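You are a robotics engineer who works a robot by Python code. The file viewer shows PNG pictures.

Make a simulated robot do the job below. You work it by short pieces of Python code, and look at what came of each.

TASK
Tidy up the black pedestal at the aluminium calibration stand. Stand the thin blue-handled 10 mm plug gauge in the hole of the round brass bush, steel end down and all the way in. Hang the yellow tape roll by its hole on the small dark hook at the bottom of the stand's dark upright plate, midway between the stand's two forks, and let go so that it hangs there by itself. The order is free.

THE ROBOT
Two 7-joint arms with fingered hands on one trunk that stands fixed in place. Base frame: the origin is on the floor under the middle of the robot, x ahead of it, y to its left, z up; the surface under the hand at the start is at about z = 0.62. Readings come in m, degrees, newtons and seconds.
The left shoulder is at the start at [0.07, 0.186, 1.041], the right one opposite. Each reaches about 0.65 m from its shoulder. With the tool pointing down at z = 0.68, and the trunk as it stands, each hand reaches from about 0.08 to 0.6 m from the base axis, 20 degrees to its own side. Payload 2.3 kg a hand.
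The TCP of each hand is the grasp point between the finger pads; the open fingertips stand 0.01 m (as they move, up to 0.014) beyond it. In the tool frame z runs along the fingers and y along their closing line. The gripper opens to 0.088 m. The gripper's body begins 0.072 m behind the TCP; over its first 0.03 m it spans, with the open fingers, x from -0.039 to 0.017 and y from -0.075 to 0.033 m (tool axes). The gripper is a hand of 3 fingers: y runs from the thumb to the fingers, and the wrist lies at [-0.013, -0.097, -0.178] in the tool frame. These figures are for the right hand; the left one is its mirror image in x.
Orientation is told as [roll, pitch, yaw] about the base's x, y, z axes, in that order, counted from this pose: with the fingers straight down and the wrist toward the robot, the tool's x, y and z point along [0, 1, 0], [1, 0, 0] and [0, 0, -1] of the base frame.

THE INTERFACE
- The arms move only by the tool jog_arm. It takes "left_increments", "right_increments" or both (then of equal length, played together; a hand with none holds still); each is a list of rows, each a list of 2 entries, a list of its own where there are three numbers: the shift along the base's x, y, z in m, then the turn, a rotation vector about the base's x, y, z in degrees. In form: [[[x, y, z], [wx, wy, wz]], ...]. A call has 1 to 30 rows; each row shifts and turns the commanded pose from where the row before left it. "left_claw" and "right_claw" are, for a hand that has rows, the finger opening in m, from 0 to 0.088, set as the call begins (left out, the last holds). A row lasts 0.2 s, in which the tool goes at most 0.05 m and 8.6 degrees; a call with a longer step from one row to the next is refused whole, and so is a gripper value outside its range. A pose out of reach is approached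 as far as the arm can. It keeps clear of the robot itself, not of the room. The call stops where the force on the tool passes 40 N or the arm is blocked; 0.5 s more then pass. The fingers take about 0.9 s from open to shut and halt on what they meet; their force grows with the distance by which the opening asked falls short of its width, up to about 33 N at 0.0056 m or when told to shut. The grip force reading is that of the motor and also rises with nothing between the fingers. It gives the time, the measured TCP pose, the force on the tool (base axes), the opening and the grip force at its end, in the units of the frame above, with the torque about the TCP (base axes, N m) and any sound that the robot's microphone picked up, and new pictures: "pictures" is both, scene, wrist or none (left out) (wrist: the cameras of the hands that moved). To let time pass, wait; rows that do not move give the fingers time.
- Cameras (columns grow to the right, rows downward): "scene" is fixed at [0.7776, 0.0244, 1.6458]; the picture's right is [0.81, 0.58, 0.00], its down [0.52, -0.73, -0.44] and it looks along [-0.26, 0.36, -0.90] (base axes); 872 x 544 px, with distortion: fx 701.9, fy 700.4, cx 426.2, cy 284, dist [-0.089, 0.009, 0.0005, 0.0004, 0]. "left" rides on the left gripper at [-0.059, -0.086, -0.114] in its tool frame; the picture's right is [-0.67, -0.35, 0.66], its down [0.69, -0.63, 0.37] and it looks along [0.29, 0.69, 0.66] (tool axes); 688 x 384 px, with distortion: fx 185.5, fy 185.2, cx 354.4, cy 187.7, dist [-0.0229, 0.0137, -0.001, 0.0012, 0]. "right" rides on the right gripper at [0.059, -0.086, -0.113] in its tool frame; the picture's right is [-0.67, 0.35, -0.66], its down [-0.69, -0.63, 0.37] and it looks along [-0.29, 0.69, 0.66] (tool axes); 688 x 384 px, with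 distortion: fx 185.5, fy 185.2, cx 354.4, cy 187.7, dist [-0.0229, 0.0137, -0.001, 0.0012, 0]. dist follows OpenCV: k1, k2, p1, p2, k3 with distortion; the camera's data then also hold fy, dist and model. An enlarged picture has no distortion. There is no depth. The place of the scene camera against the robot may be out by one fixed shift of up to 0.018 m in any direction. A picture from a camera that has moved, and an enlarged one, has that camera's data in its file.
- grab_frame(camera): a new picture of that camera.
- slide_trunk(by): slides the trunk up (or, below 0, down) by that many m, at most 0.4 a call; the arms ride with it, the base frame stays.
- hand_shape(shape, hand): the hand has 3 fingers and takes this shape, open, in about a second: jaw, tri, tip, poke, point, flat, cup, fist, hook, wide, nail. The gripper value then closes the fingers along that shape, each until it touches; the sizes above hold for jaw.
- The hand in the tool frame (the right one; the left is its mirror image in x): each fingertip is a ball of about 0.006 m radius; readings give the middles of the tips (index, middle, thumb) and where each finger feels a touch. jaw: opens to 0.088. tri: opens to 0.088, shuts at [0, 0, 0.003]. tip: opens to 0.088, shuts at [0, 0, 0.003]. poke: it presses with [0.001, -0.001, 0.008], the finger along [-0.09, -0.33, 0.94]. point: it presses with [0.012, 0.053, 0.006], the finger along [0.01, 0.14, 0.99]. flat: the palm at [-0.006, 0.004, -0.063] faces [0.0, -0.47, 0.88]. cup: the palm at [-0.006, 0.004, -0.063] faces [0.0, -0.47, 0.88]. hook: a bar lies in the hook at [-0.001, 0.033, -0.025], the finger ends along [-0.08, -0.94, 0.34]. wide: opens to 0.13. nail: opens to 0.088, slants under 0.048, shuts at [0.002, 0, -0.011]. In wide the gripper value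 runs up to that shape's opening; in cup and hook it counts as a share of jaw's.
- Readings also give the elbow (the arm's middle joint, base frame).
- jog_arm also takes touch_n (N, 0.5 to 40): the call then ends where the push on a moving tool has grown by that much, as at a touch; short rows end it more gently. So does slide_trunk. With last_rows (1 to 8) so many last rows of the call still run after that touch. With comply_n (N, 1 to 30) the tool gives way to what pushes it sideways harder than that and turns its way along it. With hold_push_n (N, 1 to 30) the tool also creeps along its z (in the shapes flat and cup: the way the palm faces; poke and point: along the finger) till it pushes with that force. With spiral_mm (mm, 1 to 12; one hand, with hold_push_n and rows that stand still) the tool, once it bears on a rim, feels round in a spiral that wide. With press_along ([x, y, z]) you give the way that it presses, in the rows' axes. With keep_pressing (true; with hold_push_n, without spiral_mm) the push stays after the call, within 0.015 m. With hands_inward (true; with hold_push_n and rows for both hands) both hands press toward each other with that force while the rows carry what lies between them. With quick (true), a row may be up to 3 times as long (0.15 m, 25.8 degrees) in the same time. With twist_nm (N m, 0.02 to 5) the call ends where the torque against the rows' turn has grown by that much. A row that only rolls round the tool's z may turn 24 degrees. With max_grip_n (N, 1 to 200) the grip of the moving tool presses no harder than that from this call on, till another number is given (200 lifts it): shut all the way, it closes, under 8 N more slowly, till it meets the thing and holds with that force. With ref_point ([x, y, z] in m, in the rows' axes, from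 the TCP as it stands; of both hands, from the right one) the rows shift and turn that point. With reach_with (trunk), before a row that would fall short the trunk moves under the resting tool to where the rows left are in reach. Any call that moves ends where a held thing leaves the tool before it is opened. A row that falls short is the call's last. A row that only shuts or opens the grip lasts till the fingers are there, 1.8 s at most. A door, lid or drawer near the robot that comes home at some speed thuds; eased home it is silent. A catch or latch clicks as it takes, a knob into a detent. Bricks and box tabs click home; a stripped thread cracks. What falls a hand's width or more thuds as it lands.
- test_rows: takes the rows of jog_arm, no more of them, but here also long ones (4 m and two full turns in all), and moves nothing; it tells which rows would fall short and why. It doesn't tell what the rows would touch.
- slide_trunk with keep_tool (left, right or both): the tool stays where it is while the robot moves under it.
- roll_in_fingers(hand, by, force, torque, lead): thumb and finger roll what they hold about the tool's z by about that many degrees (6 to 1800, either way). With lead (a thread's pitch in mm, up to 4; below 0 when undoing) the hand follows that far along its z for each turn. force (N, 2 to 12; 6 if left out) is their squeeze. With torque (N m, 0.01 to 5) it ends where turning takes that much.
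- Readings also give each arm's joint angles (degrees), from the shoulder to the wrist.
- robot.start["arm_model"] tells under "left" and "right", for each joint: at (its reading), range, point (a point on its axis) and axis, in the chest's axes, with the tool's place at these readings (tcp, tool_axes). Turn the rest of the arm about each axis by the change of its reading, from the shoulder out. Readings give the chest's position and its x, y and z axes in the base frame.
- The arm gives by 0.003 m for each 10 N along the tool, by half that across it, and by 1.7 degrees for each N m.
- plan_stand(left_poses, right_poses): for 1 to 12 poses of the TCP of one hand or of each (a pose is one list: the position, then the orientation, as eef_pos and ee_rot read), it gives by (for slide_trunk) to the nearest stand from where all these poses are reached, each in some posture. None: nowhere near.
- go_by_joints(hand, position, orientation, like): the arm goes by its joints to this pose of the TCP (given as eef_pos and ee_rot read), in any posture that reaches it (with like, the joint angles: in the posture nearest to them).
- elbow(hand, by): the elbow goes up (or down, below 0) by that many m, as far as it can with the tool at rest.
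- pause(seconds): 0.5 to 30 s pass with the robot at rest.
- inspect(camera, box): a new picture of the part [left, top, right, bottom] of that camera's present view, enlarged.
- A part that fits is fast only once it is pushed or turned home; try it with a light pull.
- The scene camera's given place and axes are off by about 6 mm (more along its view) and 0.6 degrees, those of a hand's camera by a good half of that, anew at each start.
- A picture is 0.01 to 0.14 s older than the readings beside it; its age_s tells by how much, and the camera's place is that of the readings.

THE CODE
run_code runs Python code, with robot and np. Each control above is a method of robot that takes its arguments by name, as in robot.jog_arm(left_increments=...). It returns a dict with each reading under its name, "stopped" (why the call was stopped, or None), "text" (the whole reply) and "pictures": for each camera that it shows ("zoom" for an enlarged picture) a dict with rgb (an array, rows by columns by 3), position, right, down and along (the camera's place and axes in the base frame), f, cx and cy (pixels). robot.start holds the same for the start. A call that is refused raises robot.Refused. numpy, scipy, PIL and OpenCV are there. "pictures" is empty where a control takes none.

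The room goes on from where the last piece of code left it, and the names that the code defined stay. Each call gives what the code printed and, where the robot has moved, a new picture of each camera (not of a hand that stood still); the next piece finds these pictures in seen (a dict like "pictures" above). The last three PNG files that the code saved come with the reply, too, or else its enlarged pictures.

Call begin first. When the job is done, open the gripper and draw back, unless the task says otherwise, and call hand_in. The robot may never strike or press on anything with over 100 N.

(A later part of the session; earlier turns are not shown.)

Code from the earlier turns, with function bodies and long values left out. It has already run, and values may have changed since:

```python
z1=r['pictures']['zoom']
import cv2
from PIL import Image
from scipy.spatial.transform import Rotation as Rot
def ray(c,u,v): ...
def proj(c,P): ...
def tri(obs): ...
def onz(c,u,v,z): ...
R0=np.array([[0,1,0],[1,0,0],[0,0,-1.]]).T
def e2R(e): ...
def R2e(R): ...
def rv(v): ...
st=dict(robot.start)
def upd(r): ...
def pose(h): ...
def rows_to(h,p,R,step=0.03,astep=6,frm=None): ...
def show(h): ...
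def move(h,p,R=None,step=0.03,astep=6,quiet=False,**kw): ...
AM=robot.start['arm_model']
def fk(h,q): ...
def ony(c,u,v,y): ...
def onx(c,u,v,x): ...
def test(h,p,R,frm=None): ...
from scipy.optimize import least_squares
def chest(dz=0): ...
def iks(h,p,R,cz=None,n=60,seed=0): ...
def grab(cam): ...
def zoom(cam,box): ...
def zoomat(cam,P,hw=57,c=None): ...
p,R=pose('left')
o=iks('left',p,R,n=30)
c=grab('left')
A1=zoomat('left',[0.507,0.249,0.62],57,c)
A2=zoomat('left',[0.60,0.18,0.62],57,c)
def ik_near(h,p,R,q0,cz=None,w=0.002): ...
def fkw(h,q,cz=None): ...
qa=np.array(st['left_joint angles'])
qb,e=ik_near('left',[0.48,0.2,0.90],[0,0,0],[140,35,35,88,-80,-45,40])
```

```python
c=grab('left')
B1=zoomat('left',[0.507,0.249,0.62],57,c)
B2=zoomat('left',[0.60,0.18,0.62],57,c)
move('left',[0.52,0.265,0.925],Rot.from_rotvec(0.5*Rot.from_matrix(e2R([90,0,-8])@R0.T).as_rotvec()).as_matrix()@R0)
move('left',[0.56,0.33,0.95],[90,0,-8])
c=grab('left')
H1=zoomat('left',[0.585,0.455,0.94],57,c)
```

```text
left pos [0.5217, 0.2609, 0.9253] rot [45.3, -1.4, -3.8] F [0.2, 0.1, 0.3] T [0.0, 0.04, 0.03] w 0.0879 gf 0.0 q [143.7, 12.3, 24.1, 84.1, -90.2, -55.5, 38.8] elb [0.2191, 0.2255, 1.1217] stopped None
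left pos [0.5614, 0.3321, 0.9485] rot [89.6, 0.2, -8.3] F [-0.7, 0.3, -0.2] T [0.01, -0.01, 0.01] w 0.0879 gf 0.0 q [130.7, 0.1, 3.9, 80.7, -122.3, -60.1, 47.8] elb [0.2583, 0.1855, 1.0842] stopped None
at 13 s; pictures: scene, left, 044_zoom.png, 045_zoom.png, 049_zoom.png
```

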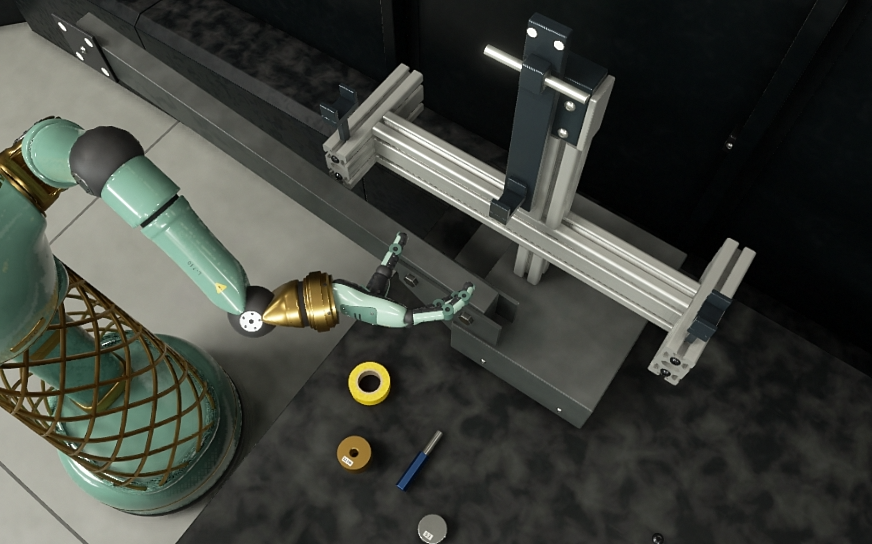

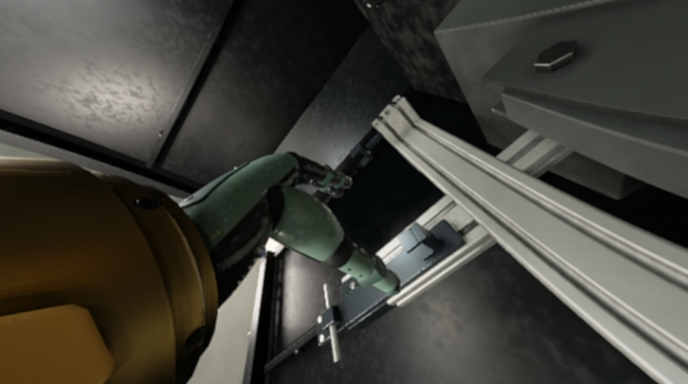

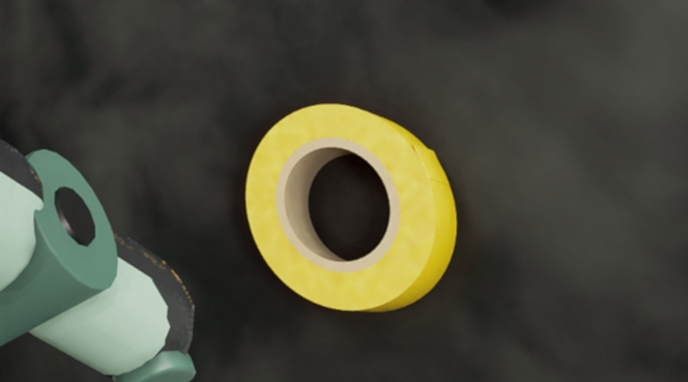

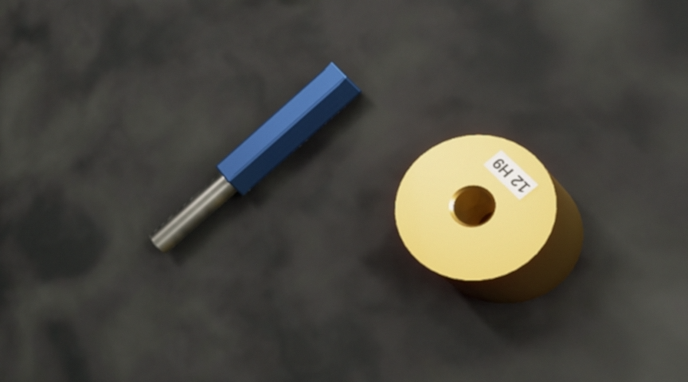

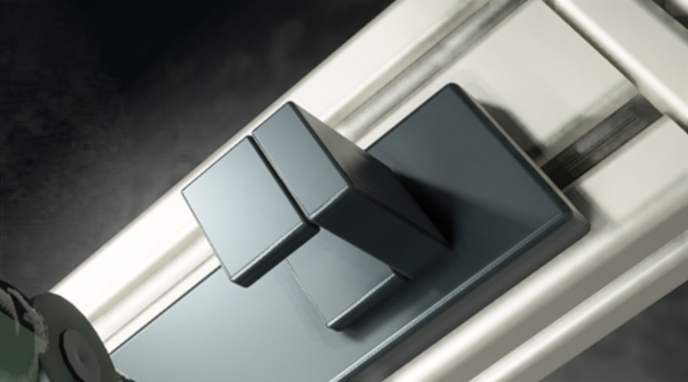

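```python
SH=zoomat('scene',[0.585,0.455,0.94],73)
move('left',[0.60,0.36,1.03],[90,0,-25])
c=grab('left');H2=zoomat('left',[0.585,0.455,0.94],57,c)
move('left',[0.52,0.385,0.99],[90,0,-8])
c=grab('left');H3=zoomat('left',[0.585,0.455,0.94],57,c)
```

```text
left pos [0.5991, 0.3606, 1.0314] rot [90.2, 0.0, -25.1] F [-0.6, -0.6, -0.6] T [0.03, 0.01, -0.03] w 0.0879 gf 0.0 q [141.1, 10.8, 0.7, 75.2, -140.8, -34.9, 46.6] elb [0.2309, 0.2285, 1.11] stopped None
left pos [0.5188, 0.3861, 0.9909] rot [90.2, -0.3, -7.9] F [0.2, -0.1, -0.1] T [-0.02, 0.01, 0.0] w 0.0879 gf 0.2 q [145.0, 7.9, -1.3, 95.8, -131.7, -57.8, 51.5] elb [0.2191, 0.2189, 1.1251] stopped None
at 16 s; pictures: scene, left, 052_zoom.png, 055_zoom.png, 058_zoom.png
```

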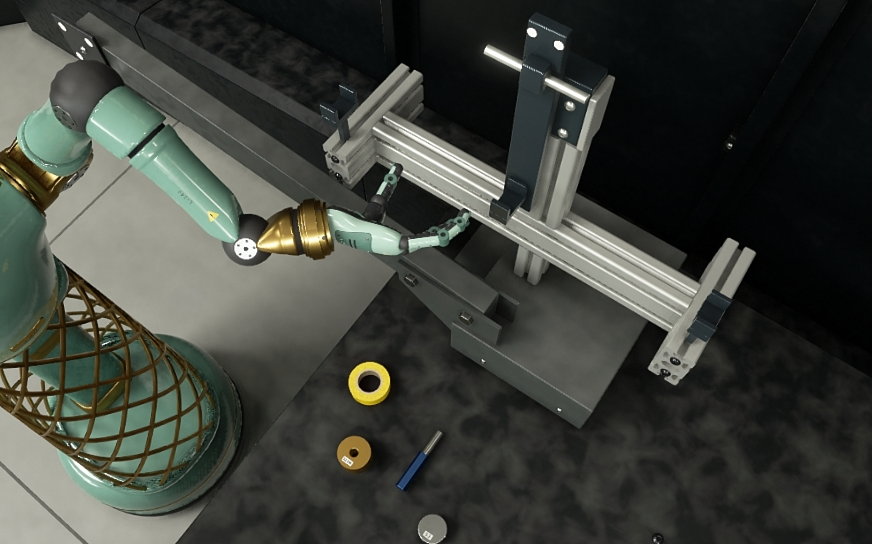

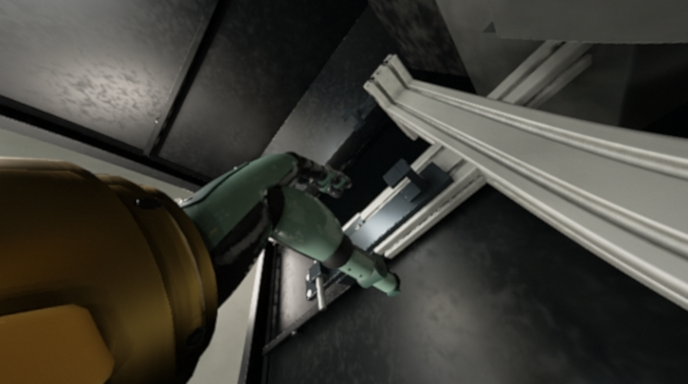

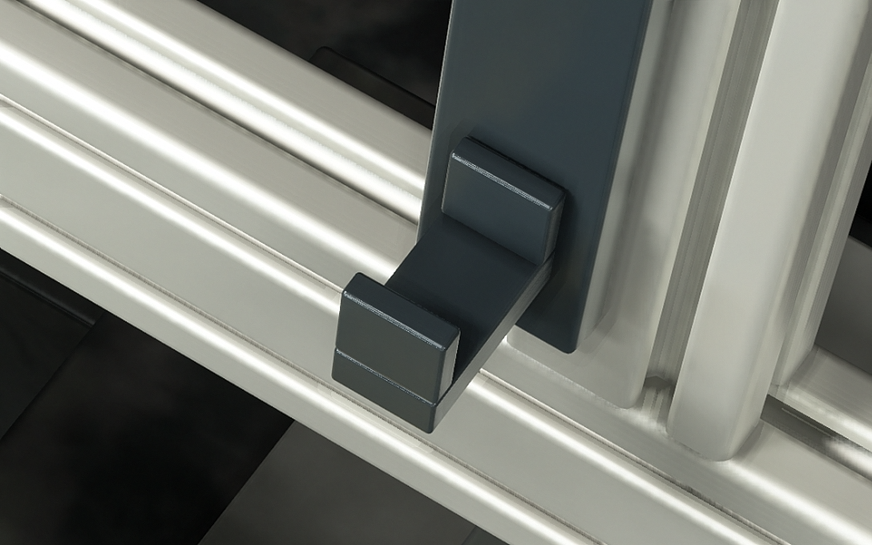

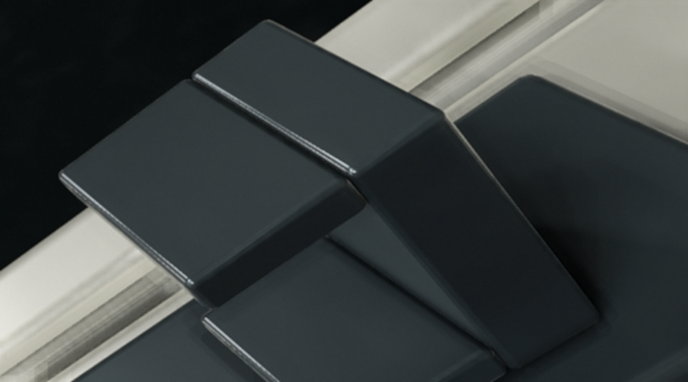

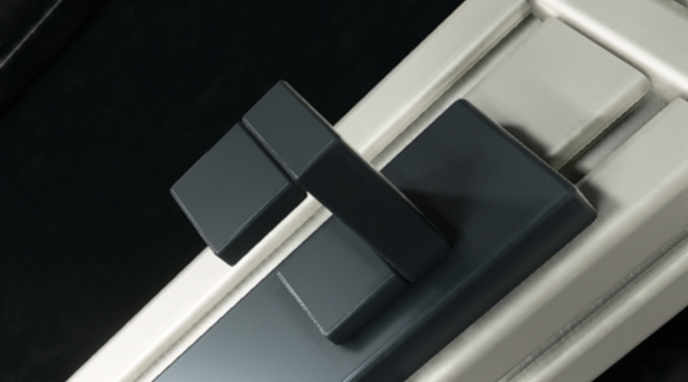

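```python
obs={
'BL':[(H1,353,187),(H2,443,111),(H3,336,137),(SH,332,376)],
'BR':[(H1,289,100),(H2,268,18),(H3,282,79),(SH,431,434)],
'TL':[(H1,231,282),(H2,189,288),(H3,217,256),(SH,342,291)],
'TR':[(H1,180,190),(H2,57,176),(H3,169,191),(SH,445,349)],
'JL':[(H1,308,219),(H2,351,177),(H3,294,181),(SH,335,349)],
'JR':[(H1,251,134),(H2,190,78),(H3,242,119),(SH,435,406)],
'TLb':[(H1,247,289),(H2,214,310),(H3,233,267),(SH,358,271)],
'backBL':[(H1,450,248),(H2,602,320),(H3,454,248)],
'backTL':[(H1,329,327),(H3,329,338),(SH,450,152)],
}
for k,o in obs.items():
    print(k,tri([a for a in o if a[0] is not SH]),tri(o))
def ymask(z):
    hsv=cv2.cvtColor(z['rgb'],cv2.COLOR_RGB2HSV);return hsv
# circle fit from hand-picked / auto edges
def save(img,name): Image.fromarray(img).save(name)
for nm,z in [('A1',A1),('B1',B1),('z1',z1)]:
    print(nm,z['position'],z['f'],z['cx'],z['cy'])
print('tape top',tri([(A1,335,202),(B1,338,204)]),tri([(A1,335,202),(B1,338,204),(z1,356,110)]))
print('bush top',tri([(A2,496,188),(B2,471,206)]),tri([(A2,496,188),(B2,471,206),(z1,315,297)]))
```

```text
BL (array([0.5695, 0.4295, 0.9324]), [0.0006, 0.0008, 0.0009]) (array([0.5738, 0.4322, 0.9313]), [0.0028, 0.0027, 0.0014, 0.006])
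BR (array([0.5928, 0.4299, 0.9322]), [0.0003, 0.0009, 0.0007]) (array([0.5978, 0.4328, 0.9312]), [0.0029, 0.0027, 0.0011, 0.0059])
TL (array([0.5697, 0.4305, 0.9633]), [0.0004, 0.0008, 0.0005]) (array([0.5731, 0.4319, 0.9627]), [0.0023, 0.0027, 0.0016, 0.0062])
TR (array([0.5933, 0.4306, 0.9635]), [0.0006, 0.001, 0.0009]) (array([0.5973, 0.4324, 0.963 ]), [0.0023, 0.0028, 0.0016, 0.0059])
JL (array([0.5702, 0.4306, 0.9432]), [0.0005, 0.0009, 0.0007]) (array([0.5736, 0.432 , 0.9423]), [0.0023, 0.0029, 0.0016, 0.0064])
JR (array([0.5928, 0.4302, 0.9432]), [0.0003, 0.001, 0.0009]) (array([0.5975, 0.4326, 0.9424]), [0.0029, 0.0028, 0.0011, 0.0062])
TLb (array([0.5693, 0.4352, 0.963 ]), [0.0005, 0.0007, 0.0007]) (array([0.5732, 0.4375, 0.9626]), [0.0024, 0.0027, 0.0015, 0.006])
backBL (array([0.5705, 0.4755, 0.9323]), [0.0005, 0.0009, 0.0004]) (array([0.5705, 0.4755, 0.9323]), [0.0005, 0.0009, 0.0004])
backTL (array([0.5705, 0.4703, 0.963 ]), [0.0002, 0.0002]) (array([0.5735, 0.4709, 0.9622]), [0.0027, 0.0022, 0.0049])
A1 [0.3915 0.1902 1.0034] 1090.4 -191.9 -143.4
B1 [0.3935 0.1406 1.0124] 1086.8 -78.5 -242.7
z1 [0.7776 0.0244 1.6458] 1838.3 505.8 -147.1
tape top (array([0.5025, 0.2508, 0.6298]), [0.0001, 0.0001]) (array([0.507 , 0.2527, 0.6145]), [0.0007, 0.0025, 0.0031])
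bush top (array([0.5535, 0.1496, 0.6464]), [0.0001, 0.0001]) (array([0.5596, 0.1486, 0.6326]), [0.0006, 0.0014, 0.0008])
at 16 s; pictures: none, as the robot has not moved
```

```python
move('left',[0.54,0.31,0.96],[90,0,-8])
move('left',[0.52,0.26,0.90],[45,0,-4])
move('left',[0.52,0.25,0.80],[0,0,0])
c=grab('left')
C1=zoomat('left',[0.503,0.25,0.62],57,c)
C2=zoomat('left',[0.555,0.15,0.635],57,c)
C3=zoomat('left',[0.64,0.20,0.615],57,c)
```

```text
left pos [0.5403, 0.3098, 0.9574] rot [89.9, 0.1, -7.9] F [0.5, -0.3, -0.2] T [-0.01, 0.01, -0.01] w 0.0879 gf 0.0 q [135.5, -3.0, 6.2, 88.3, -119.6, -64.2, 49.1] elb [0.244, 0.1725, 1.0987] stopped None
left pos [0.522, 0.2569, 0.9004] rot [45.2, -0.2, -3.8] F [-0.1, 0.4, 0.0] T [0.01, 0.02, -0.01] w 0.0879 gf 0.0 q [141.4, 11.0, 23.0, 85.7, -91.5, -54.4, 42.3] elb [0.2245, 0.2231, 1.1133] stopped None
left pos [0.5177, 0.2502, 0.8004] rot [-0.3, 0.0, -0.1] F [0.1, -0.2, 0.3] T [0.01, 0.05, 0.02] w 0.0879 gf 0.0 q [129.8, 38.5, 30.2, 84.6, -77.4, -32.3, 37.9] elb [0.2251, 0.3201, 1.0567] stopped None
at 22 s; pictures: scene, left, 064_zoom.png, 065_zoom.png, 066_zoom.png
```

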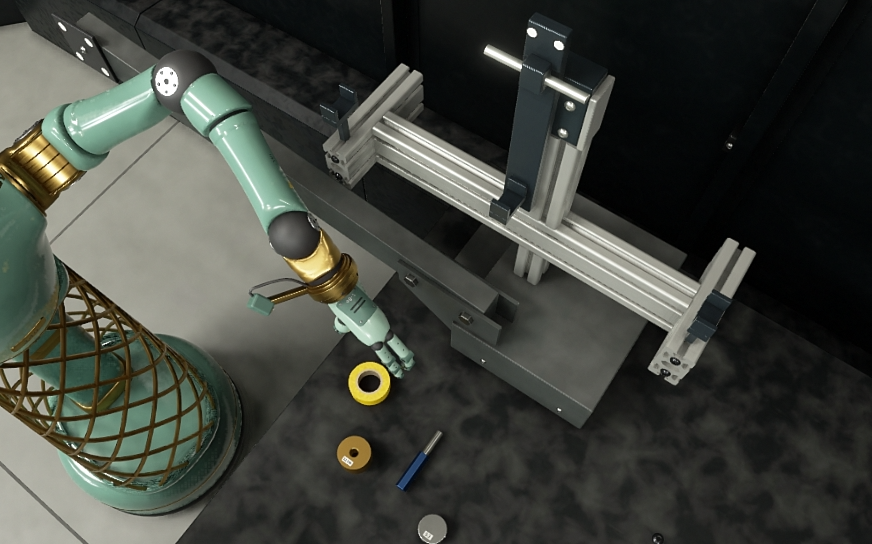

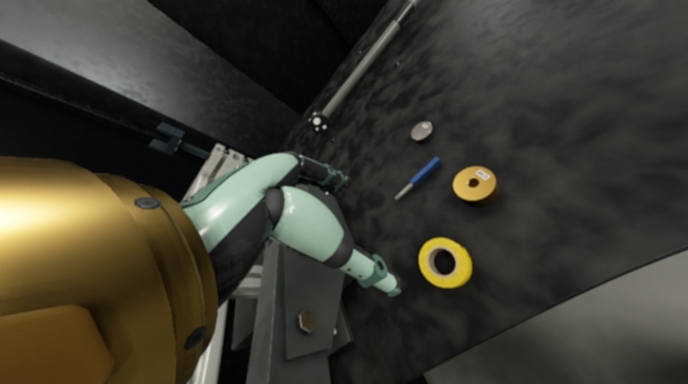

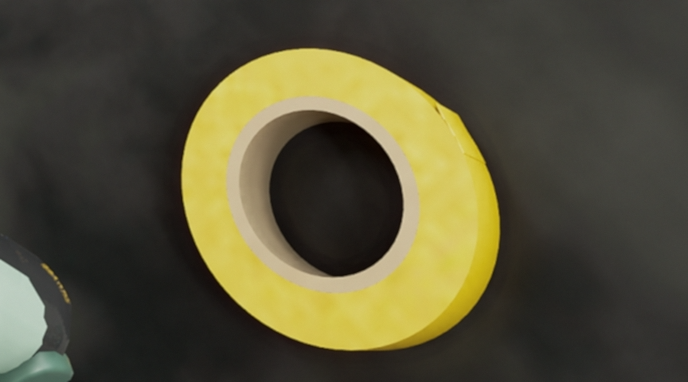

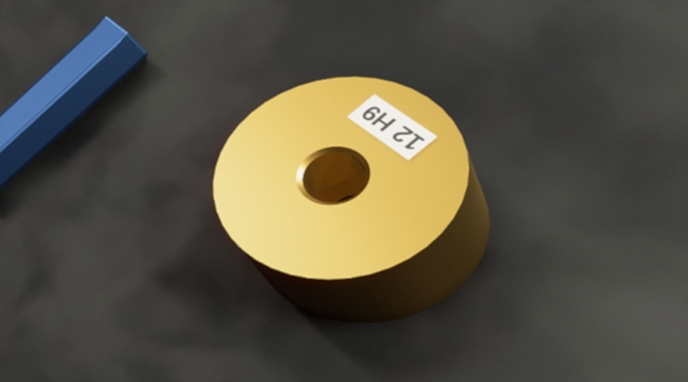

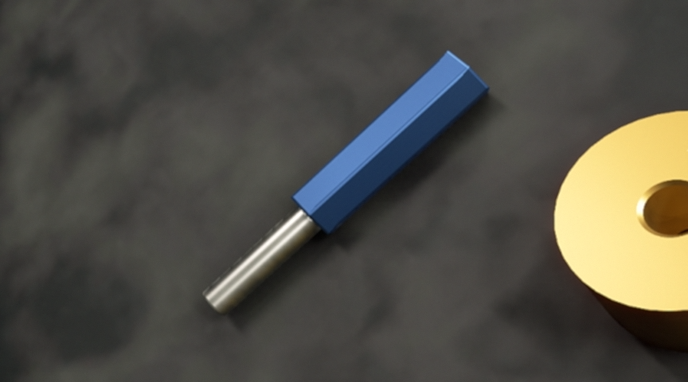

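```python
upd(robot.slide_trunk(by=-0.06));show('left');print(st['chest position'])
def three():
    c=grab('left')
    return [zoomat('left',P,hw,c) for P,hw in [([0.503,0.25,0.62],62),([0.555,0.15,0.635],57),([0.64,0.20,0.615],62)]]
r=test('left',[0.53,0.20,0.74],[0,0,-45])
move('left',[0.53,0.20,0.74],[0,0,-45])
D1,D2,D3=three()
```

```text
left pos [0.5178, 0.2492, 0.7406] rot [-0.3, 0.0, -0.1] F [-0.1, -0.5, 0.2] T [-0.02, 0.03, 0.02] w 0.0879 gf 0.0 q [129.0, 39.4, 32.1, 84.5, -78.9, -33.5, 38.2] elb [0.2256, 0.3203, 0.9912] stopped None
[0.0035, 0.0002, 0.8909]
every row is in reach
left fingertips at the last pose, as now bent (base frame): [[0.561, 0.163, 0.738], [0.572, 0.172, 0.737], [0.495, 0.237, 0.739]]
left pos [0.529, 0.202, 0.7397] rot [-0.1, 0.0, -45.3] F [-0.3, -0.5, -0.3] T [0.03, -0.02, -0.04] w 0.0879 gf 0.1 q [106.2, 38.4, 63.6, 56.9, -47.8, -52.9, -39.6] elb [0.2573, 0.314, 0.9366] stopped None
at 26 s; pictures: scene, right, left, 072_zoom.png, 073_zoom.png, 074_zoom.png
```

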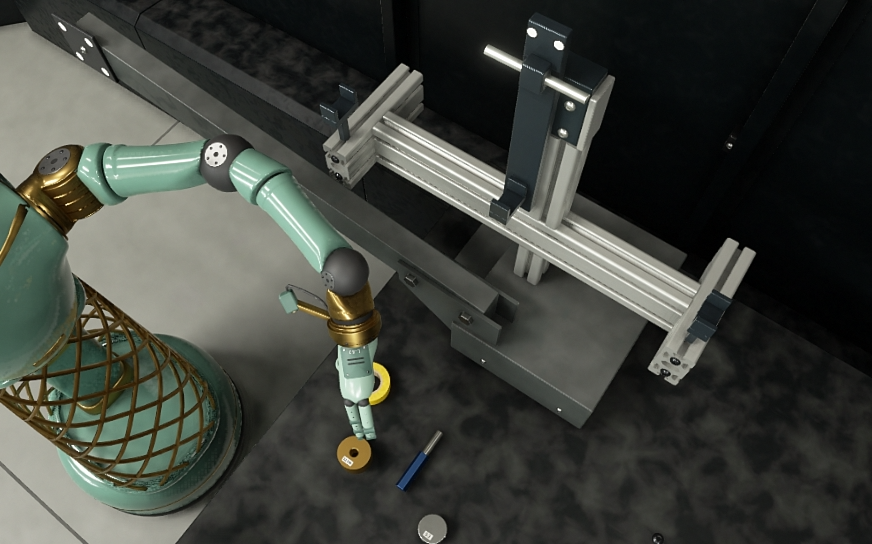

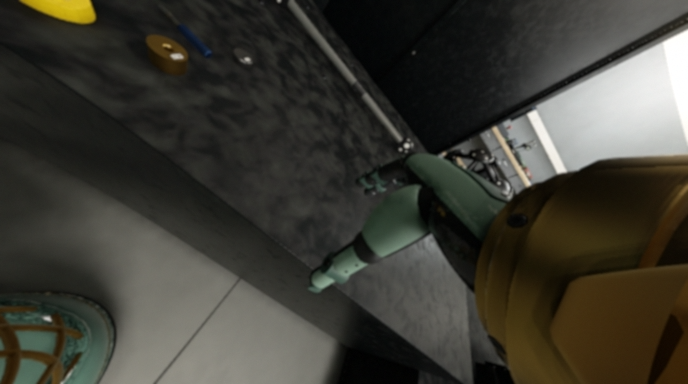

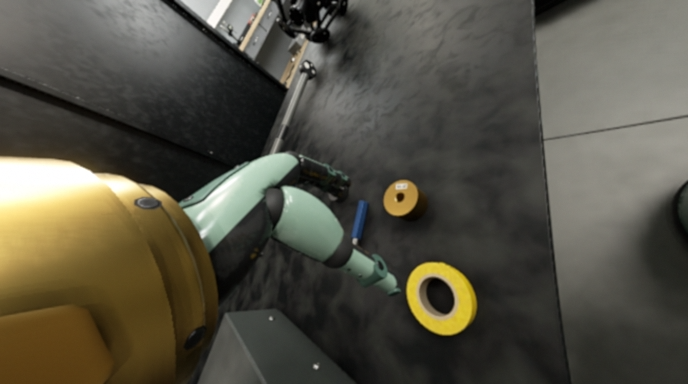

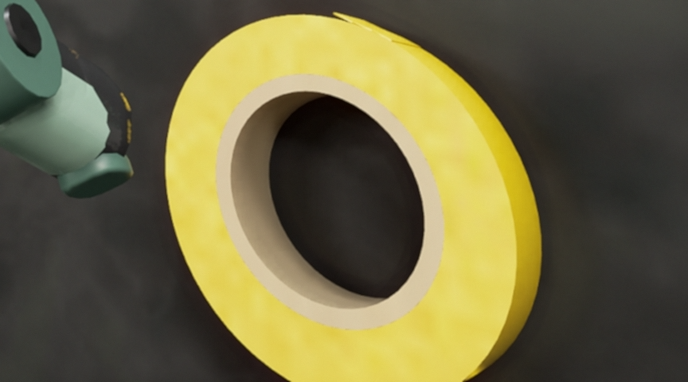

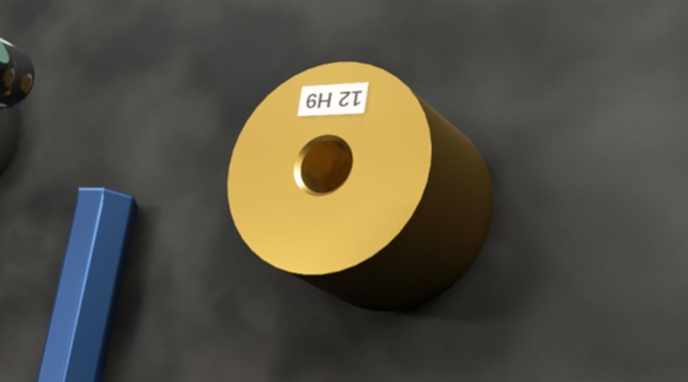

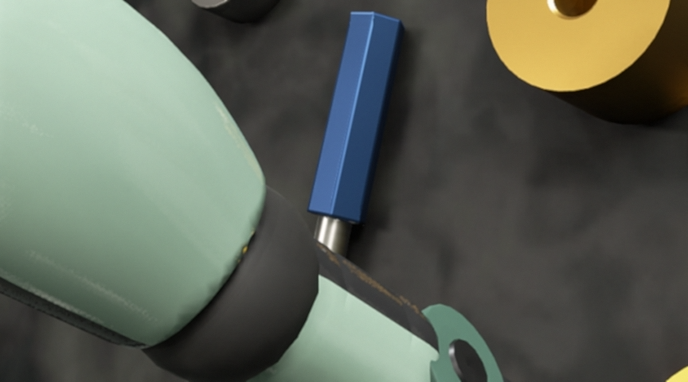

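```python
r=test('left',[0.53,0.24,0.75],[0,0,35])
if 'fall short' not in r['text']:
    move('left',[0.53,0.24,0.75],[0,0,35])
    E1,E2,E3=three()
```

```text
every row is in reach
left fingertips at the last pose, as now bent (base frame): [[0.574, 0.264, 0.748], [0.567, 0.276, 0.747], [0.491, 0.212, 0.749]]
left pos [0.531, 0.2383, 0.75] rot [0.0, 0.0, 35.0] F [1.1, -0.3, 0.5] T [0.0, 0.04, 0.03] w 0.0879 gf 0.0 q [130.1, 16.5, 20.9, 77.0, -73.9, -44.9, 80.5] elb [0.2498, 0.2448, 1.0156] stopped None
at 29 s; pictures: scene, left, 079_zoom.png, 080_zoom.png, 081_zoom.png
```

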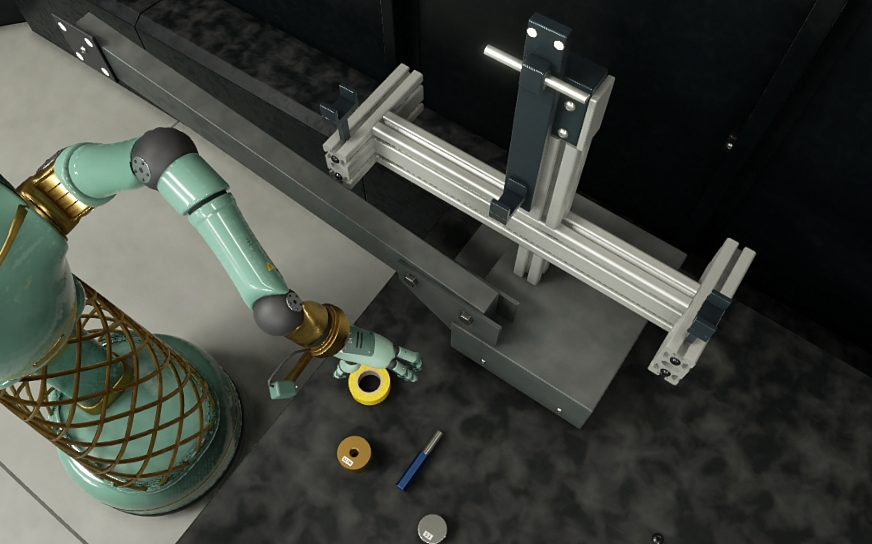

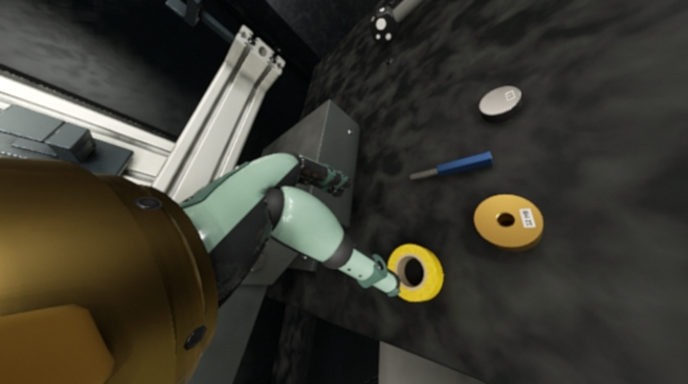

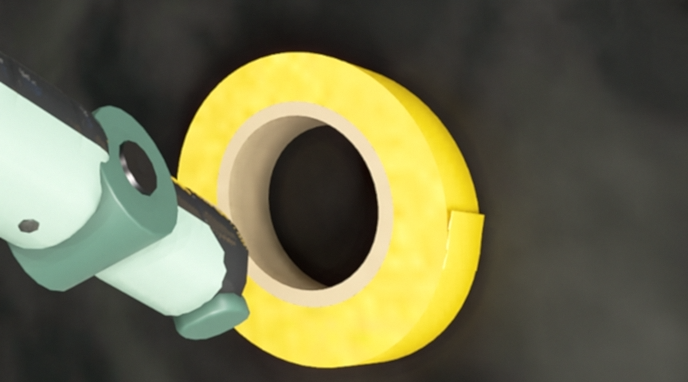

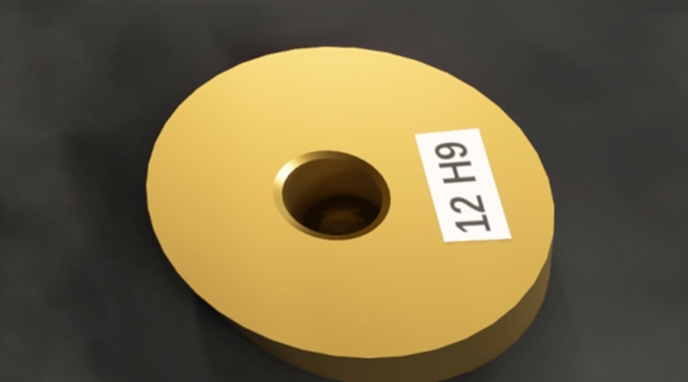

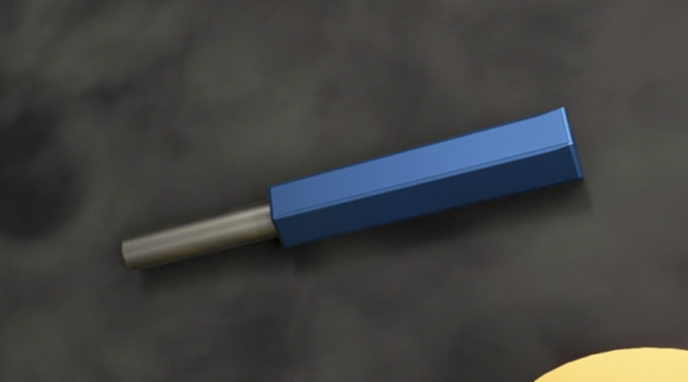

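```python
obs.update({
'lTL':[(A2,551,178),(B2,521,201),(C2,410,160),(D2,364,113),(E2,444,242),(z1,291,307)],
'lTR':[(A2,507,146),(B2,483,167),(C2,347,117),(D2,297,116),(E2,415,134),(z1,314,324)],
'lBR':[(A2,526,129),(B2,501,151),(C2,373,95),(D2,301,86),(E2,478,128),(z1,306,335)],
'lBL':[(A2,571,160),(B2,538,185),(C2,437,137),(D2,369,82),(E2,511,238),(z1,283,318)],
'FB':[(A2,328,57),(B2,333,62),(C3,449,51),(C2,108,16),(D2,79,188),(D3,351,12),(E3,563,107)],
'NB':[(A2,343,70),(B2,347,76),(C3,470,68),(C2,128,32),(D2,104,188),(D3,374,12),(E3,573,143)],
'MB':[(A2,358,87),(B2,362,92),(C3,489,89),(C2,148,54),(D2,137,197),(D3,404,21),(E3,583,178)],
'FF':[(A2,202,172),(B2,217,168),(C3,292,197),(D3,308,210),(E3,270,187)],
'NF':[(A2,216,186),(B2,229,181),(C3,310,215),(D3,333,215),(E3,274,219)],
'MF':[(A2,231,201),(B2,244,195),(C3,328,234),(D3,361,223),(E3,284,248)],
'pin':[(A2,137,257),(B2,157,244),(C3,212,303),(E3,125,255),(z1,543,243)],
})
def core_pts(z):
    hsv=cv2.cvtColor(z['rgb'],cv2.COLOR_RGB2HSV).astype(int)
    m=((hsv[...,0]>18)&(hsv[...,0]<36)&(hsv[...,1]>105)&(hsv[...,2]>120)).astype(np.uint8)
    cs,hi=cv2.findContours(m,cv2.RETR_CCOMP,cv2.CHAIN_APPROX_NONE)
    inn=[c for c,h in zip(cs,hi[0]) if h[3]>=0];out=[c for c,h in zip(cs,hi[0]) if h[3]<0]
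    o=max(out,key=cv2.contourArea)[:,0].astype(float)
    i=max(inn,key=cv2.contourArea)[:,0].astype(float) if inn else None
    return i,o
def circ(P):
    A=np.c_[2*P[:,0],2*P[:,1],np.ones(len(P))];x=np.linalg.lstsq(A,(P[:,:2]**2).sum(1),rcond=None)[0]
    r=np.sqrt(x[2]+x[0]**2+x[1]**2);return x[:2],r,np.std(np.linalg.norm(P[:,:2]-x[:2],axis=1))
def back(z,pts,zz): return np.array([onz(z,u,v,zz) for u,v in pts])
obs['tapeC']=[]
for z in [A1,B1,C1,D1,z1]:
    i,o=core_pts(z);cc,r,sd=circ(back(z,i,0.628));print(cc,2*r,sd)
    obs['tapeC'].append((z,*proj(z,[*cc,0.628])))
def camkey(c): return tuple(np.round(np.r_[c['position'],c['along']],4))
def kind(c): return 'scene' if c['position'][2]>1.5 else c.get('hand','left')
def corr(c,x,xv=None):
    M=np.array([c['right'],c['down'],c['along']]).T
    if xv is not None: x=x+xv
    d=dict(c);d['position']=np.array(c['position'])+M@x[:3]
    M2=M@Rot.from_rotvec(x[3:6]).as_matrix();d['right'],d['down'],d['along']=M2.T
    return d
def BA(obs,verbose=True):
    names=list(obs);keys=sorted({camkey(c) for o in obs.values() for c,_,_ in o if kind(c)!='scene'})
    P0=np.array([tri(obs[n])[0] for n in names])
    def un(x): return {'left':x[:6],'scene':x[6:12],'right':x[12:18]},x[18:18+6*len(keys)].reshape(-1,6),x[18+6*len(keys):].reshape(-1,3)
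    def f(x):
        K,V,P=un(x);r=[K['left'][:3]/0.003,K['left'][3:]/0.005,K['scene'][:3]/0.012,K['scene'][3:]/0.009,K['right'][:3]/0.003,K['right'][3:]/0.005,(V[:,:3]/0.0005).ravel(),(V[:,3:]/0.0015).ravel()]
        cache={}
        for n,p in zip(names,P):
            for c,u,v in obs[n]:
                if id(c) not in cache:
                    k=kind(c);cache[id(c)]=corr(c,K[k],V[keys.index(camkey(c))] if k!='scene' else None)
                r.append((proj(cache[id(c)],p)-[u,v])/1.5)
        return np.concatenate(r)
    x0=np.r_[np.zeros(18+6*len(keys)),P0.ravel()]
    r=least_squares(f,x0,x_scale=0.001,loss='soft_l1',max_nfev=25)
    K,V,P=un(r.x)
    if verbose:
        print('cost',r.cost,'n',len(r.fun));print(K);print(np.c_[V[:,:3]*1000,np.degrees(V[:,3:])].round(2))
        for n,p in zip(names,P): print(n,p)
    return K,dict(zip(keys,V)),dict(zip(names,P))
K,V,PT=BA(obs)
def cc(c): 
    k=kind(c);return corr(c,K[k],V.get(camkey(c)))
```

```text
[0.5043 0.2517] 0.04228833868258734 0.00010078792851400036
[0.5038 0.2519] 0.042112771609412895 9.606938381255511e-05
[0.5045 0.2537] 0.04257085206117046 7.001818482457086e-05
[0.5041 0.2507] 0.0426929320503025 6.0923862593829785e-05
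[0.5104 0.247 ] 0.04148769613200455 0.00017016691249878142
cost 26.875686153855206 n 274
{'left': array([ 0.0015, -0.0012, -0.    , -0.0055, -0.0003,  0.0058]), 'scene': array([ 0.0016, -0.0069,  0.0108,  0.0029, -0.0092,  0.0086]), 'right': array([ 0.,  0., -0.,  0., -0.,  0.])}
[[-0.09 -0.2   0.03  0.03 -0.03 -0.01]
 [-0.4  -0.05  0.12 -0.01 -0.12 -0.01]
 [ 0.39  0.26  0.15 -0.03  0.02  0.01]
 [-0.16  0.11 -0.2  -0.01 -0.03  0.05]
 [ 0.59  0.01 -0.39 -0.03  0.1  -0.04]
 [-0.03  0.05 -0.13 -0.02  0.02 -0.  ]
 [-0.36 -0.37  0.03  0.04 -0.03 -0.01]
 [ 0.25  0.11  0.38  0.01  0.05  0.04]]
BL [0.5694 0.4311 0.9317]
BR [0.5926 0.4315 0.9315]
TL [0.5691 0.4313 0.9626]
TR [0.5925 0.4315 0.9628]
JL [0.5692 0.4312 0.9425]
JR [0.5924 0.4315 0.9426]
TLb [0.5692 0.4368 0.9624]
backBL [0.5698 0.4767 0.9318]
backTL [0.5688 0.4707 0.9625]
lTL [0.5414 0.139  0.6518]
lTR [0.5575 0.1392 0.6519]
lBR [0.5575 0.1322 0.6521]
lBL [0.5416 0.1321 0.6517]
FB [0.6337 0.1507 0.6349]
NB [0.6254 0.1506 0.6342]
MB [0.6214 0.1507 0.6255]
FF [0.6333 0.2101 0.635 ]
NF [0.6251 0.2101 0.6338]
MF [0.6203 0.2104 0.6271]
pin [0.6279 0.2501 0.6299]
tapeC [0.4991 0.2497 0.6404]
at 29 s; pictures: none, as the robot has not moved
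```

```python
from scipy.ndimage import map_coordinates
zt=0.640
def radial(z,cen,zz,rs,angs):
    c=cc(z);g=z['rgb'].astype(float)
    out=[]
    for a in angs:
        P=np.c_[cen[0]+rs*np.cos(a),cen[1]+rs*np.sin(a),np.full(len(rs),zz)]
        uv=proj(c,P);out.append(np.stack([map_coordinates(g[...,k],[uv[:,1],uv[:,0]],order=1) for k in range(3)],-1))
    return np.array(out)
for z in [A1,B1,C1,D1,z1]:
    i,o=core_pts(z);ce,r,sd=circ(back(cc(z),i,zt));
    rs=np.arange(0.013,0.0185,0.00005);an=np.linspace(0,2*np.pi,72,endpoint=False)
    pr=radial(z,ce,zt,rs,an).sum(-1);g=np.gradient(pr,axis=1)
    ri=rs[g.argmax(1)]
    Po=back(cc(z),o,zt);ro=np.linalg.norm(Po[:,:2]-ce,axis=1)
    # bottom inner circle
    m=(z['rgb'].astype(int).sum(-1)<170).astype(np.uint8);n,lab=cv2.connectedComponents(m)
    u,v=proj(cc(z),[*ce,zt-0.01]);cs,_=cv2.findContours((lab==lab[int(v),int(u)]).astype(np.uint8),cv2.RETR_EXTERNAL,cv2.CHAIN_APPROX_NONE)
    h=cs[0][:,0].astype(float);rin=np.median(ri)
    hb=h[np.linalg.norm(back(cc(z),h,zt)[:,:2]-ce,axis=1)<rin-0.002]
    zb=least_squares(lambda x:np.linalg.norm(back(cc(z),hb,x[0])[:,:2]-ce,axis=1)-rin,[0.62]).x
    print(ce,'core od',round(2*r,4),'id',2*np.percentile(ri,[10,50,90]),'od',2*np.percentile(ro,25),'zbot',zb)
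for z in [A2,B2,C2,D2,E2,z1]:
    rs=np.arange(0.020,0.028,0.00005);an=np.linspace(0,2*np.pi,72,endpoint=False);ce=np.array([0.5495,0.149])
    pr=radial(z,ce,0.6518,rs,an)[...,0];g=np.gradient(pr,axis=1);ri=rs[g.argmin(1)]
    P=np.c_[ce[0]+ri*np.cos(an),ce[1]+ri*np.sin(an)];print('bush',circ(P))
```

```text
[0.4993 0.2499] core od 0.0409 id [0.0339 0.0342 0.0344] od 0.061579253119731135 zbot [0.621]
[0.4993 0.2497] core od 0.0408 id [0.034  0.0343 0.0346] od 0.06174341535829161 zbot [0.6209]
[0.4993 0.2499] core od 0.0407 id [0.0341 0.0343 0.0345] od 0.06159037172907374 zbot [0.621]
[0.4992 0.2497] core od 0.0404 id [0.034  0.0341 0.0343] od 0.0612709254086593 zbot [0.6216]
[0.499  0.2495] core od 0.0409 id [0.0334 0.0343 0.0348] od 0.06121303648010321 zbot [0.6209]
bush (array([0.5495, 0.1506]), np.float64(0.02395334765319116), np.float64(6.237823691539169e-05))
bush (array([0.5497, 0.1505]), np.float64(0.024040691482128642), np.float64(7.277188432033754e-05))
bush (array([0.5495, 0.1506]), np.float64(0.023950486898374132), np.float64(4.3102841809900496e-05))
bush (array([0.5495, 0.1506]), np.float64(0.023861041416093704), np.float64(4.792751269085761e-05))
bush (array([0.5489, 0.1505]), np.float64(0.02416818029479308), np.float64(0.0008125690667021493))
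bush (array([0.5489, 0.1506]), np.float64(0.02388806581312864), np.float64(0.0001428628118503583))
at 29 s; pictures: none, as the robot has not moved
```

```python
import heapq
# hook in mm: y from lip front face, z from underside
HW=11.8;RI=17.1;RO=30.75;TW=19.0
hh=np.sqrt(RI**2-HW**2)
boxes=[(0,5.5,0,31),(0,45.5,0,11),(39.5,45.5,11,31),(45.5,60,-30,300)]
def boxd(y,z,b):
    dy=np.maximum(b[0]-y,y-b[1]);dz=np.maximum(b[2]-z,z-b[3])
    return np.where((dy<0)&(dz<0),np.maximum(dy,dz),np.hypot(np.maximum(dy,0),np.maximum(dz,0)))
def clear(Y,Z,th,h=hh):
    t=np.radians(th);a=np.array([np.cos(t),-np.sin(t)]);u=np.array([np.sin(t),np.cos(t)])
    d=np.full(np.shape(Y),99.)
    for sg in(1,-1):
        for rr in (h,RO):
            for aa in(-TW/2,TW/2):
                p=sg*rr*u+aa*a
                for b in boxes: d=np.minimum(d,boxd(Y+p[0],Z+p[1],b))
    for cy,cz in [(0,0),(0,31),(5.5,31),(39.5,31)]:
        A=(cy-Y)*a[0]+(cz-Z)*a[1];U=(cy-Y)*u[0]+(cz-Z)*u[1]
        d=np.minimum(d,boxd(A,U,(-TW/2,TW/2,h,RO)));d=np.minimum(d,boxd(A,U,(-TW/2,TW/2,-RO,-h)))
    return d
ys=np.arange(-8,24,0.25);zs=np.arange(-2,45,0.25);Y,Z=np.meshgrid(ys,zs,indexing='ij')
for th in [70,65,60,55,50,45,40,35,30,25,20,15,10,5,0]:
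    d=clear(Y,Z,th);t=np.radians(th)
    # states with the corner O abreast of the channel
    A=(0-Y)*np.cos(t)+(0-Z)*-np.sin(t);U=(0-Y)*np.sin(t)+(0-Z)*np.cos(t)
    m=(np.abs(A)<=TW/2+0.5)&(np.abs(U)<hh+0.1)&(Z<25)&(Y>-6)
    dd=np.where(m,d,-9);i=np.unravel_index(dd.argmax(),dd.shape)
    print(th,'best',Y[i],Z[i],round(dd[i],2),'A',round(A[i],1))
p,R=pose('left')
rows=rows_to('left',[0.53,0.2,0.73],e2R([0,0,0]),0.05,8)
n0=len(rows)
rows+= [[[0.005,0,0],[0,0,0]]]*20
print(n0,robot.test_rows(left_increments=rows)['text'],st['chest position'])
```

```text
70 best -2.5 -2.0 0.16 A -1.0
65 best 13.5 -2.0 -0.12 A -7.5
60 best 4.75 14.25 1.21 A 10.0
55 best 3.0 13.75 2.03 A 9.5
50 best 3.75 12.0 1.62 A 6.8
45 best 5.0 10.5 1.42 A 3.9
40 best 6.25 9.0 1.37 A 1.0
35 best 7.75 7.75 1.44 A -1.9
30 best 9.5 6.75 1.72 A -4.9
25 best 11.25 6.0 2.18 A -7.7
20 best 12.75 6.0 2.42 A -9.9
15 best 12.5 8.25 1.03 A -9.9
10 best -5.75 0.75 0.04 A 5.8
5 best -4.5 0.0 0.5 A 4.5
0 best -3.25 -0.5 0.75 A 3.2
5 left hand would fall short: row 22, 23, 24, 25 (row 22: the arm is stretched; short by 0.006 m and 0.0 degrees; no clear posture reaches the last pose from here; it does with the tool turned by [21.0, -21.0, 0.0] degrees about the base axes; with reach_with the robot looks for a place from which the rows are in reach)
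left fingertips at the last pose, as now bent (base frame): [[0.68, 0.196, 0.728], [0.681, 0.21, 0.727], [0.581, 0.201, 0.729]] [0.0031, -0.0007, 0.8904]
at 29 s; pictures: scene
```

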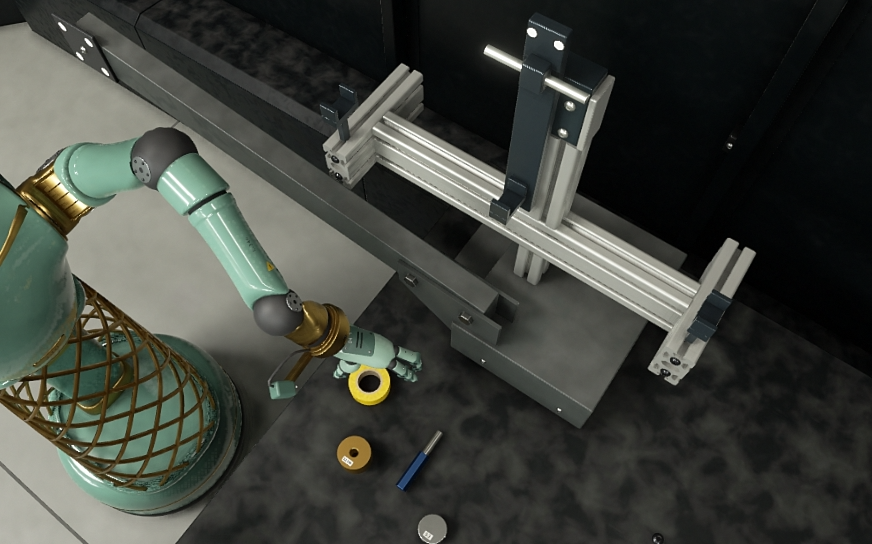

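```python
for th in [55,60,65]:
    d=clear(Y,Z,th);print('th',th)
    print([(float(zz),float(ys[np.where(ys<8,d[:,np.argmin(abs(zs-zz))],-9).argmax()]),round(float(np.where(ys<8,d[:,np.argmin(abs(zs-zz))],-9).max()),1)) for zz in [44,40,36,32,28,24,20,18,16,14]])
HK=np.array([0.5809,0.4312,0.9316]) # lip front, underside, mid x
def tapeR(th,psi=0): # rotation from lying pose to hook pose
    return rv([90-th,0,0])@rv([0,0,psi])
for al,ph in [(0,0),(6,0),(6,15),(6,20),(8,20),(4,25),(0,30)]:
    Rg=rv([ph,0,0])@rv([0,-al,0])@R0
    out=[]
    for th,y,z in [(60,-5,40),(55,3,14),(40,6,9),(20,13,6),(0,22,0)]:
        best=[]
        for psi in [0,10,20]:
            Rt=tapeR(th,psi)@Rg;w=HK+[0,y/1e3,z/1e3]+Rt@[0.0127,-0.0968,-0.1779]
            best.append(round(float(np.hypot(w[0]-0.0695,w[1]-0.185)),3))
        out.append(best+[round(float(w[2]),2)])
    print(al,ph,out)
```

```text
th 55
[(44.0, -8.0, 12.5), (40.0, -5.0, 9.7), (36.0, -3.25, 7.9), (32.0, -2.0, 6.7), (28.0, -0.75, 5.4), (24.0, 0.5, 4.2), (20.0, 1.75, 2.9), (18.0, 2.25, 2.3), (16.0, 2.75, 1.9), (14.0, 2.75, 1.9)]
th 60
[(44.0, -5.75, 11.7), (40.0, -3.5, 9.5), (36.0, -2.25, 8.2), (32.0, -1.25, 7.0), (28.0, 0.0, 6.0), (24.0, 1.0, 5.0), (20.0, 2.0, 3.8), (18.0, 2.5, 3.3), (16.0, 2.5, 3.0), (14.0, 0.5, 1.0)]
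th 65
[(44.0, -4.0, 11.2), (40.0, -2.25, 9.4), (36.0, -1.25, 8.4), (32.0, -0.25, 7.5), (28.0, 0.5, 6.6), (24.0, 1.5, 5.7), (20.0, 2.25, 4.8), (18.0, 2.0, 3.6), (16.0, 0.0, 1.6), (14.0, -8.0, -0.4)]
0 0 [[0.446, 0.44, 0.437, 1.12], [0.444, 0.438, 0.436, 1.08], [0.433, 0.429, 0.428, 1.04], [0.426, 0.424, 0.425, 0.98], [0.424, 0.424, 0.426, 0.91]]
6 0 [[0.431, 0.424, 0.421, 1.1], [0.429, 0.423, 0.42, 1.07], [0.418, 0.414, 0.413, 1.03], [0.411, 0.408, 0.41, 0.97], [0.409, 0.409, 0.412, 0.9]]
6 15 [[0.418, 0.42, 0.426, 1.08], [0.417, 0.419, 0.426, 1.04], [0.411, 0.414, 0.422, 0.99], [0.408, 0.413, 0.422, 0.93], [0.41, 0.417, 0.427, 0.86]]
6 20 [[0.415, 0.419, 0.428, 1.07], [0.414, 0.419, 0.428, 1.03], [0.409, 0.415, 0.426, 0.98], [0.407, 0.415, 0.426, 0.92], [0.411, 0.42, 0.432, 0.85]]
8 20 [[0.41, 0.414, 0.423, 1.07], [0.41, 0.414, 0.423, 1.03], [0.404, 0.41, 0.42, 0.98], [0.403, 0.41, 0.421, 0.91], [0.406, 0.415, 0.428, 0.85]]
4 25 [[0.417, 0.425, 0.437, 1.06], [0.417, 0.425, 0.437, 1.02], [0.412, 0.422, 0.435, 0.97], [0.412, 0.423, 0.436, 0.9], [0.417, 0.428, 0.443, 0.84]]
0 30 [[0.425, 0.437, 0.452, 1.06], [0.425, 0.437, 0.453, 1.02], [0.422, 0.435, 0.451, 0.96], [0.423, 0.436, 0.453, 0.89], [0.428, 0.443, 0.46, 0.83]]
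at 29 s; pictures: none, as the robot has not moved
```

```python
Rg=rv([15,0,0])@rv([0,-4,0])@R0
TC=np.array([0.4993,0.2498,0.6305])
def grip(h,w,n=1,**kw):
    r=upd(robot.jog_arm(**{h+'_increments':[[[0,0,0],[0,0,0]]]*n,h+'_claw':w},**kw));return r
def tips(h):
    p,R=pose(h);return np.array(st[h+'_fingertips'])@R.T+p
move('left',[0.4993,0.249,0.69],Rg)
for w in [0.058,0.066,0.076]:
    grip('left',w,3);print(w,st['left_gripper_width'],st['left_fingertips']);print(tips('left')-pose('left')[0])
print(st['text'])
```

```text
left pos [0.5, 0.2495, 0.6895] rot [15.4, -4.2, -1.2] F [0.1, -0.3, -0.5] T [-0.02, 0.0, -0.02] w 0.0879 gf 0.0 q [130.1, 21.4, 12.6, 99.5, -124.6, -27.5, 94.3] elb [0.2481, 0.2671, 1.0145] stopped None
0.058 0.0584 [[-0.0054, 0.0346, 0.0041], [0.0089, 0.0355, 0.003], [-0.0003, -0.036, 0.0026]]
[[ 0.0348 -0.0047 -0.0029]
 [ 0.0356  0.0088  0.002 ]
 [-0.0357  0.001  -0.0052]]
0.066 0.0678 [[-0.0054, 0.0374, 0.0033], [0.0096, 0.0388, 0.0031], [-0.0005, -0.0398, 0.0024]]
[[ 0.0376 -0.005  -0.0019]
 [ 0.0389  0.0094  0.0023]
 [-0.0395  0.0008 -0.0053]]
0.076 0.0774 [[-0.0044, 0.0443, 0.0044], [0.0092, 0.0442, 0.0028], [-0.0003, -0.0452, 0.0026]]
[[ 0.0445 -0.0039 -0.0022]
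 [ 0.0443  0.0088  0.0029]
 [-0.0449  0.0012 -0.0058]]
clock: 34.2
left_eef_pos: [0.5001, 0.2496, 0.6899]
left_ee_rot: [15.4, -4.1, -1.0]
left_wrist_force: [-1.0, 0.5, -0.4]
left_mean force: [0.04, 0.0, -0.02]
left_torque: [0.0, 0.04, 0.01]
left_gripper_width: 0.0774
left_finger_force: 0.0
left_shape: jaw
left_fingertips: [[-0.0044, 0.0443, 0.0044], [0.0092, 0.0442, 0.0028], [-0.0003, -0.0452, 0.0026]]
left_joint angles: [130.1, 21.3, 12.6, 99.4, -124.3, -27.4, 94.2]
left_elbow: [0.2493, 0.2646, 1.0138]
right_eef_pos: [0.3782, -0.1994, 0.867]
right_ee_rot: [0.0, 0.1, 0.1]
right_wrist_force: [0.0, -0.6, 0.3]
right_mean force: [-0.1, -0.17, -0.07]
right_torque: [-0.01, -0.01, -0.01]
right_gripper_width: 0.0874
right_finger_force: 0.1
right_shape: jaw
right_fingertips: [[0.0049, 0.0489, 0.0029], [-0.0091, 0.0501, 0.0035], [-0.0009, -0.0498, 0.0007]]
right_joint angles: [154.2, 58.5, 56.8, 120.4, 97.3, 74.8, -123.2]
right_elbow: [0.1397, -0.3719, 1.009]
left joints allow a turn about the tool's z of: [80.0, -100.0]
trunk travel left (down, up): [-0.449, 0.391]
chest position: [0.0041, -0.0017, 0.8923]
chest axes: [[1.0, 0.0, -0.0045], [0.0, 1.0, 0.0004], [0.0045, -0.0004, 1.0]]
at 34 s; pictures: scene, left
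```

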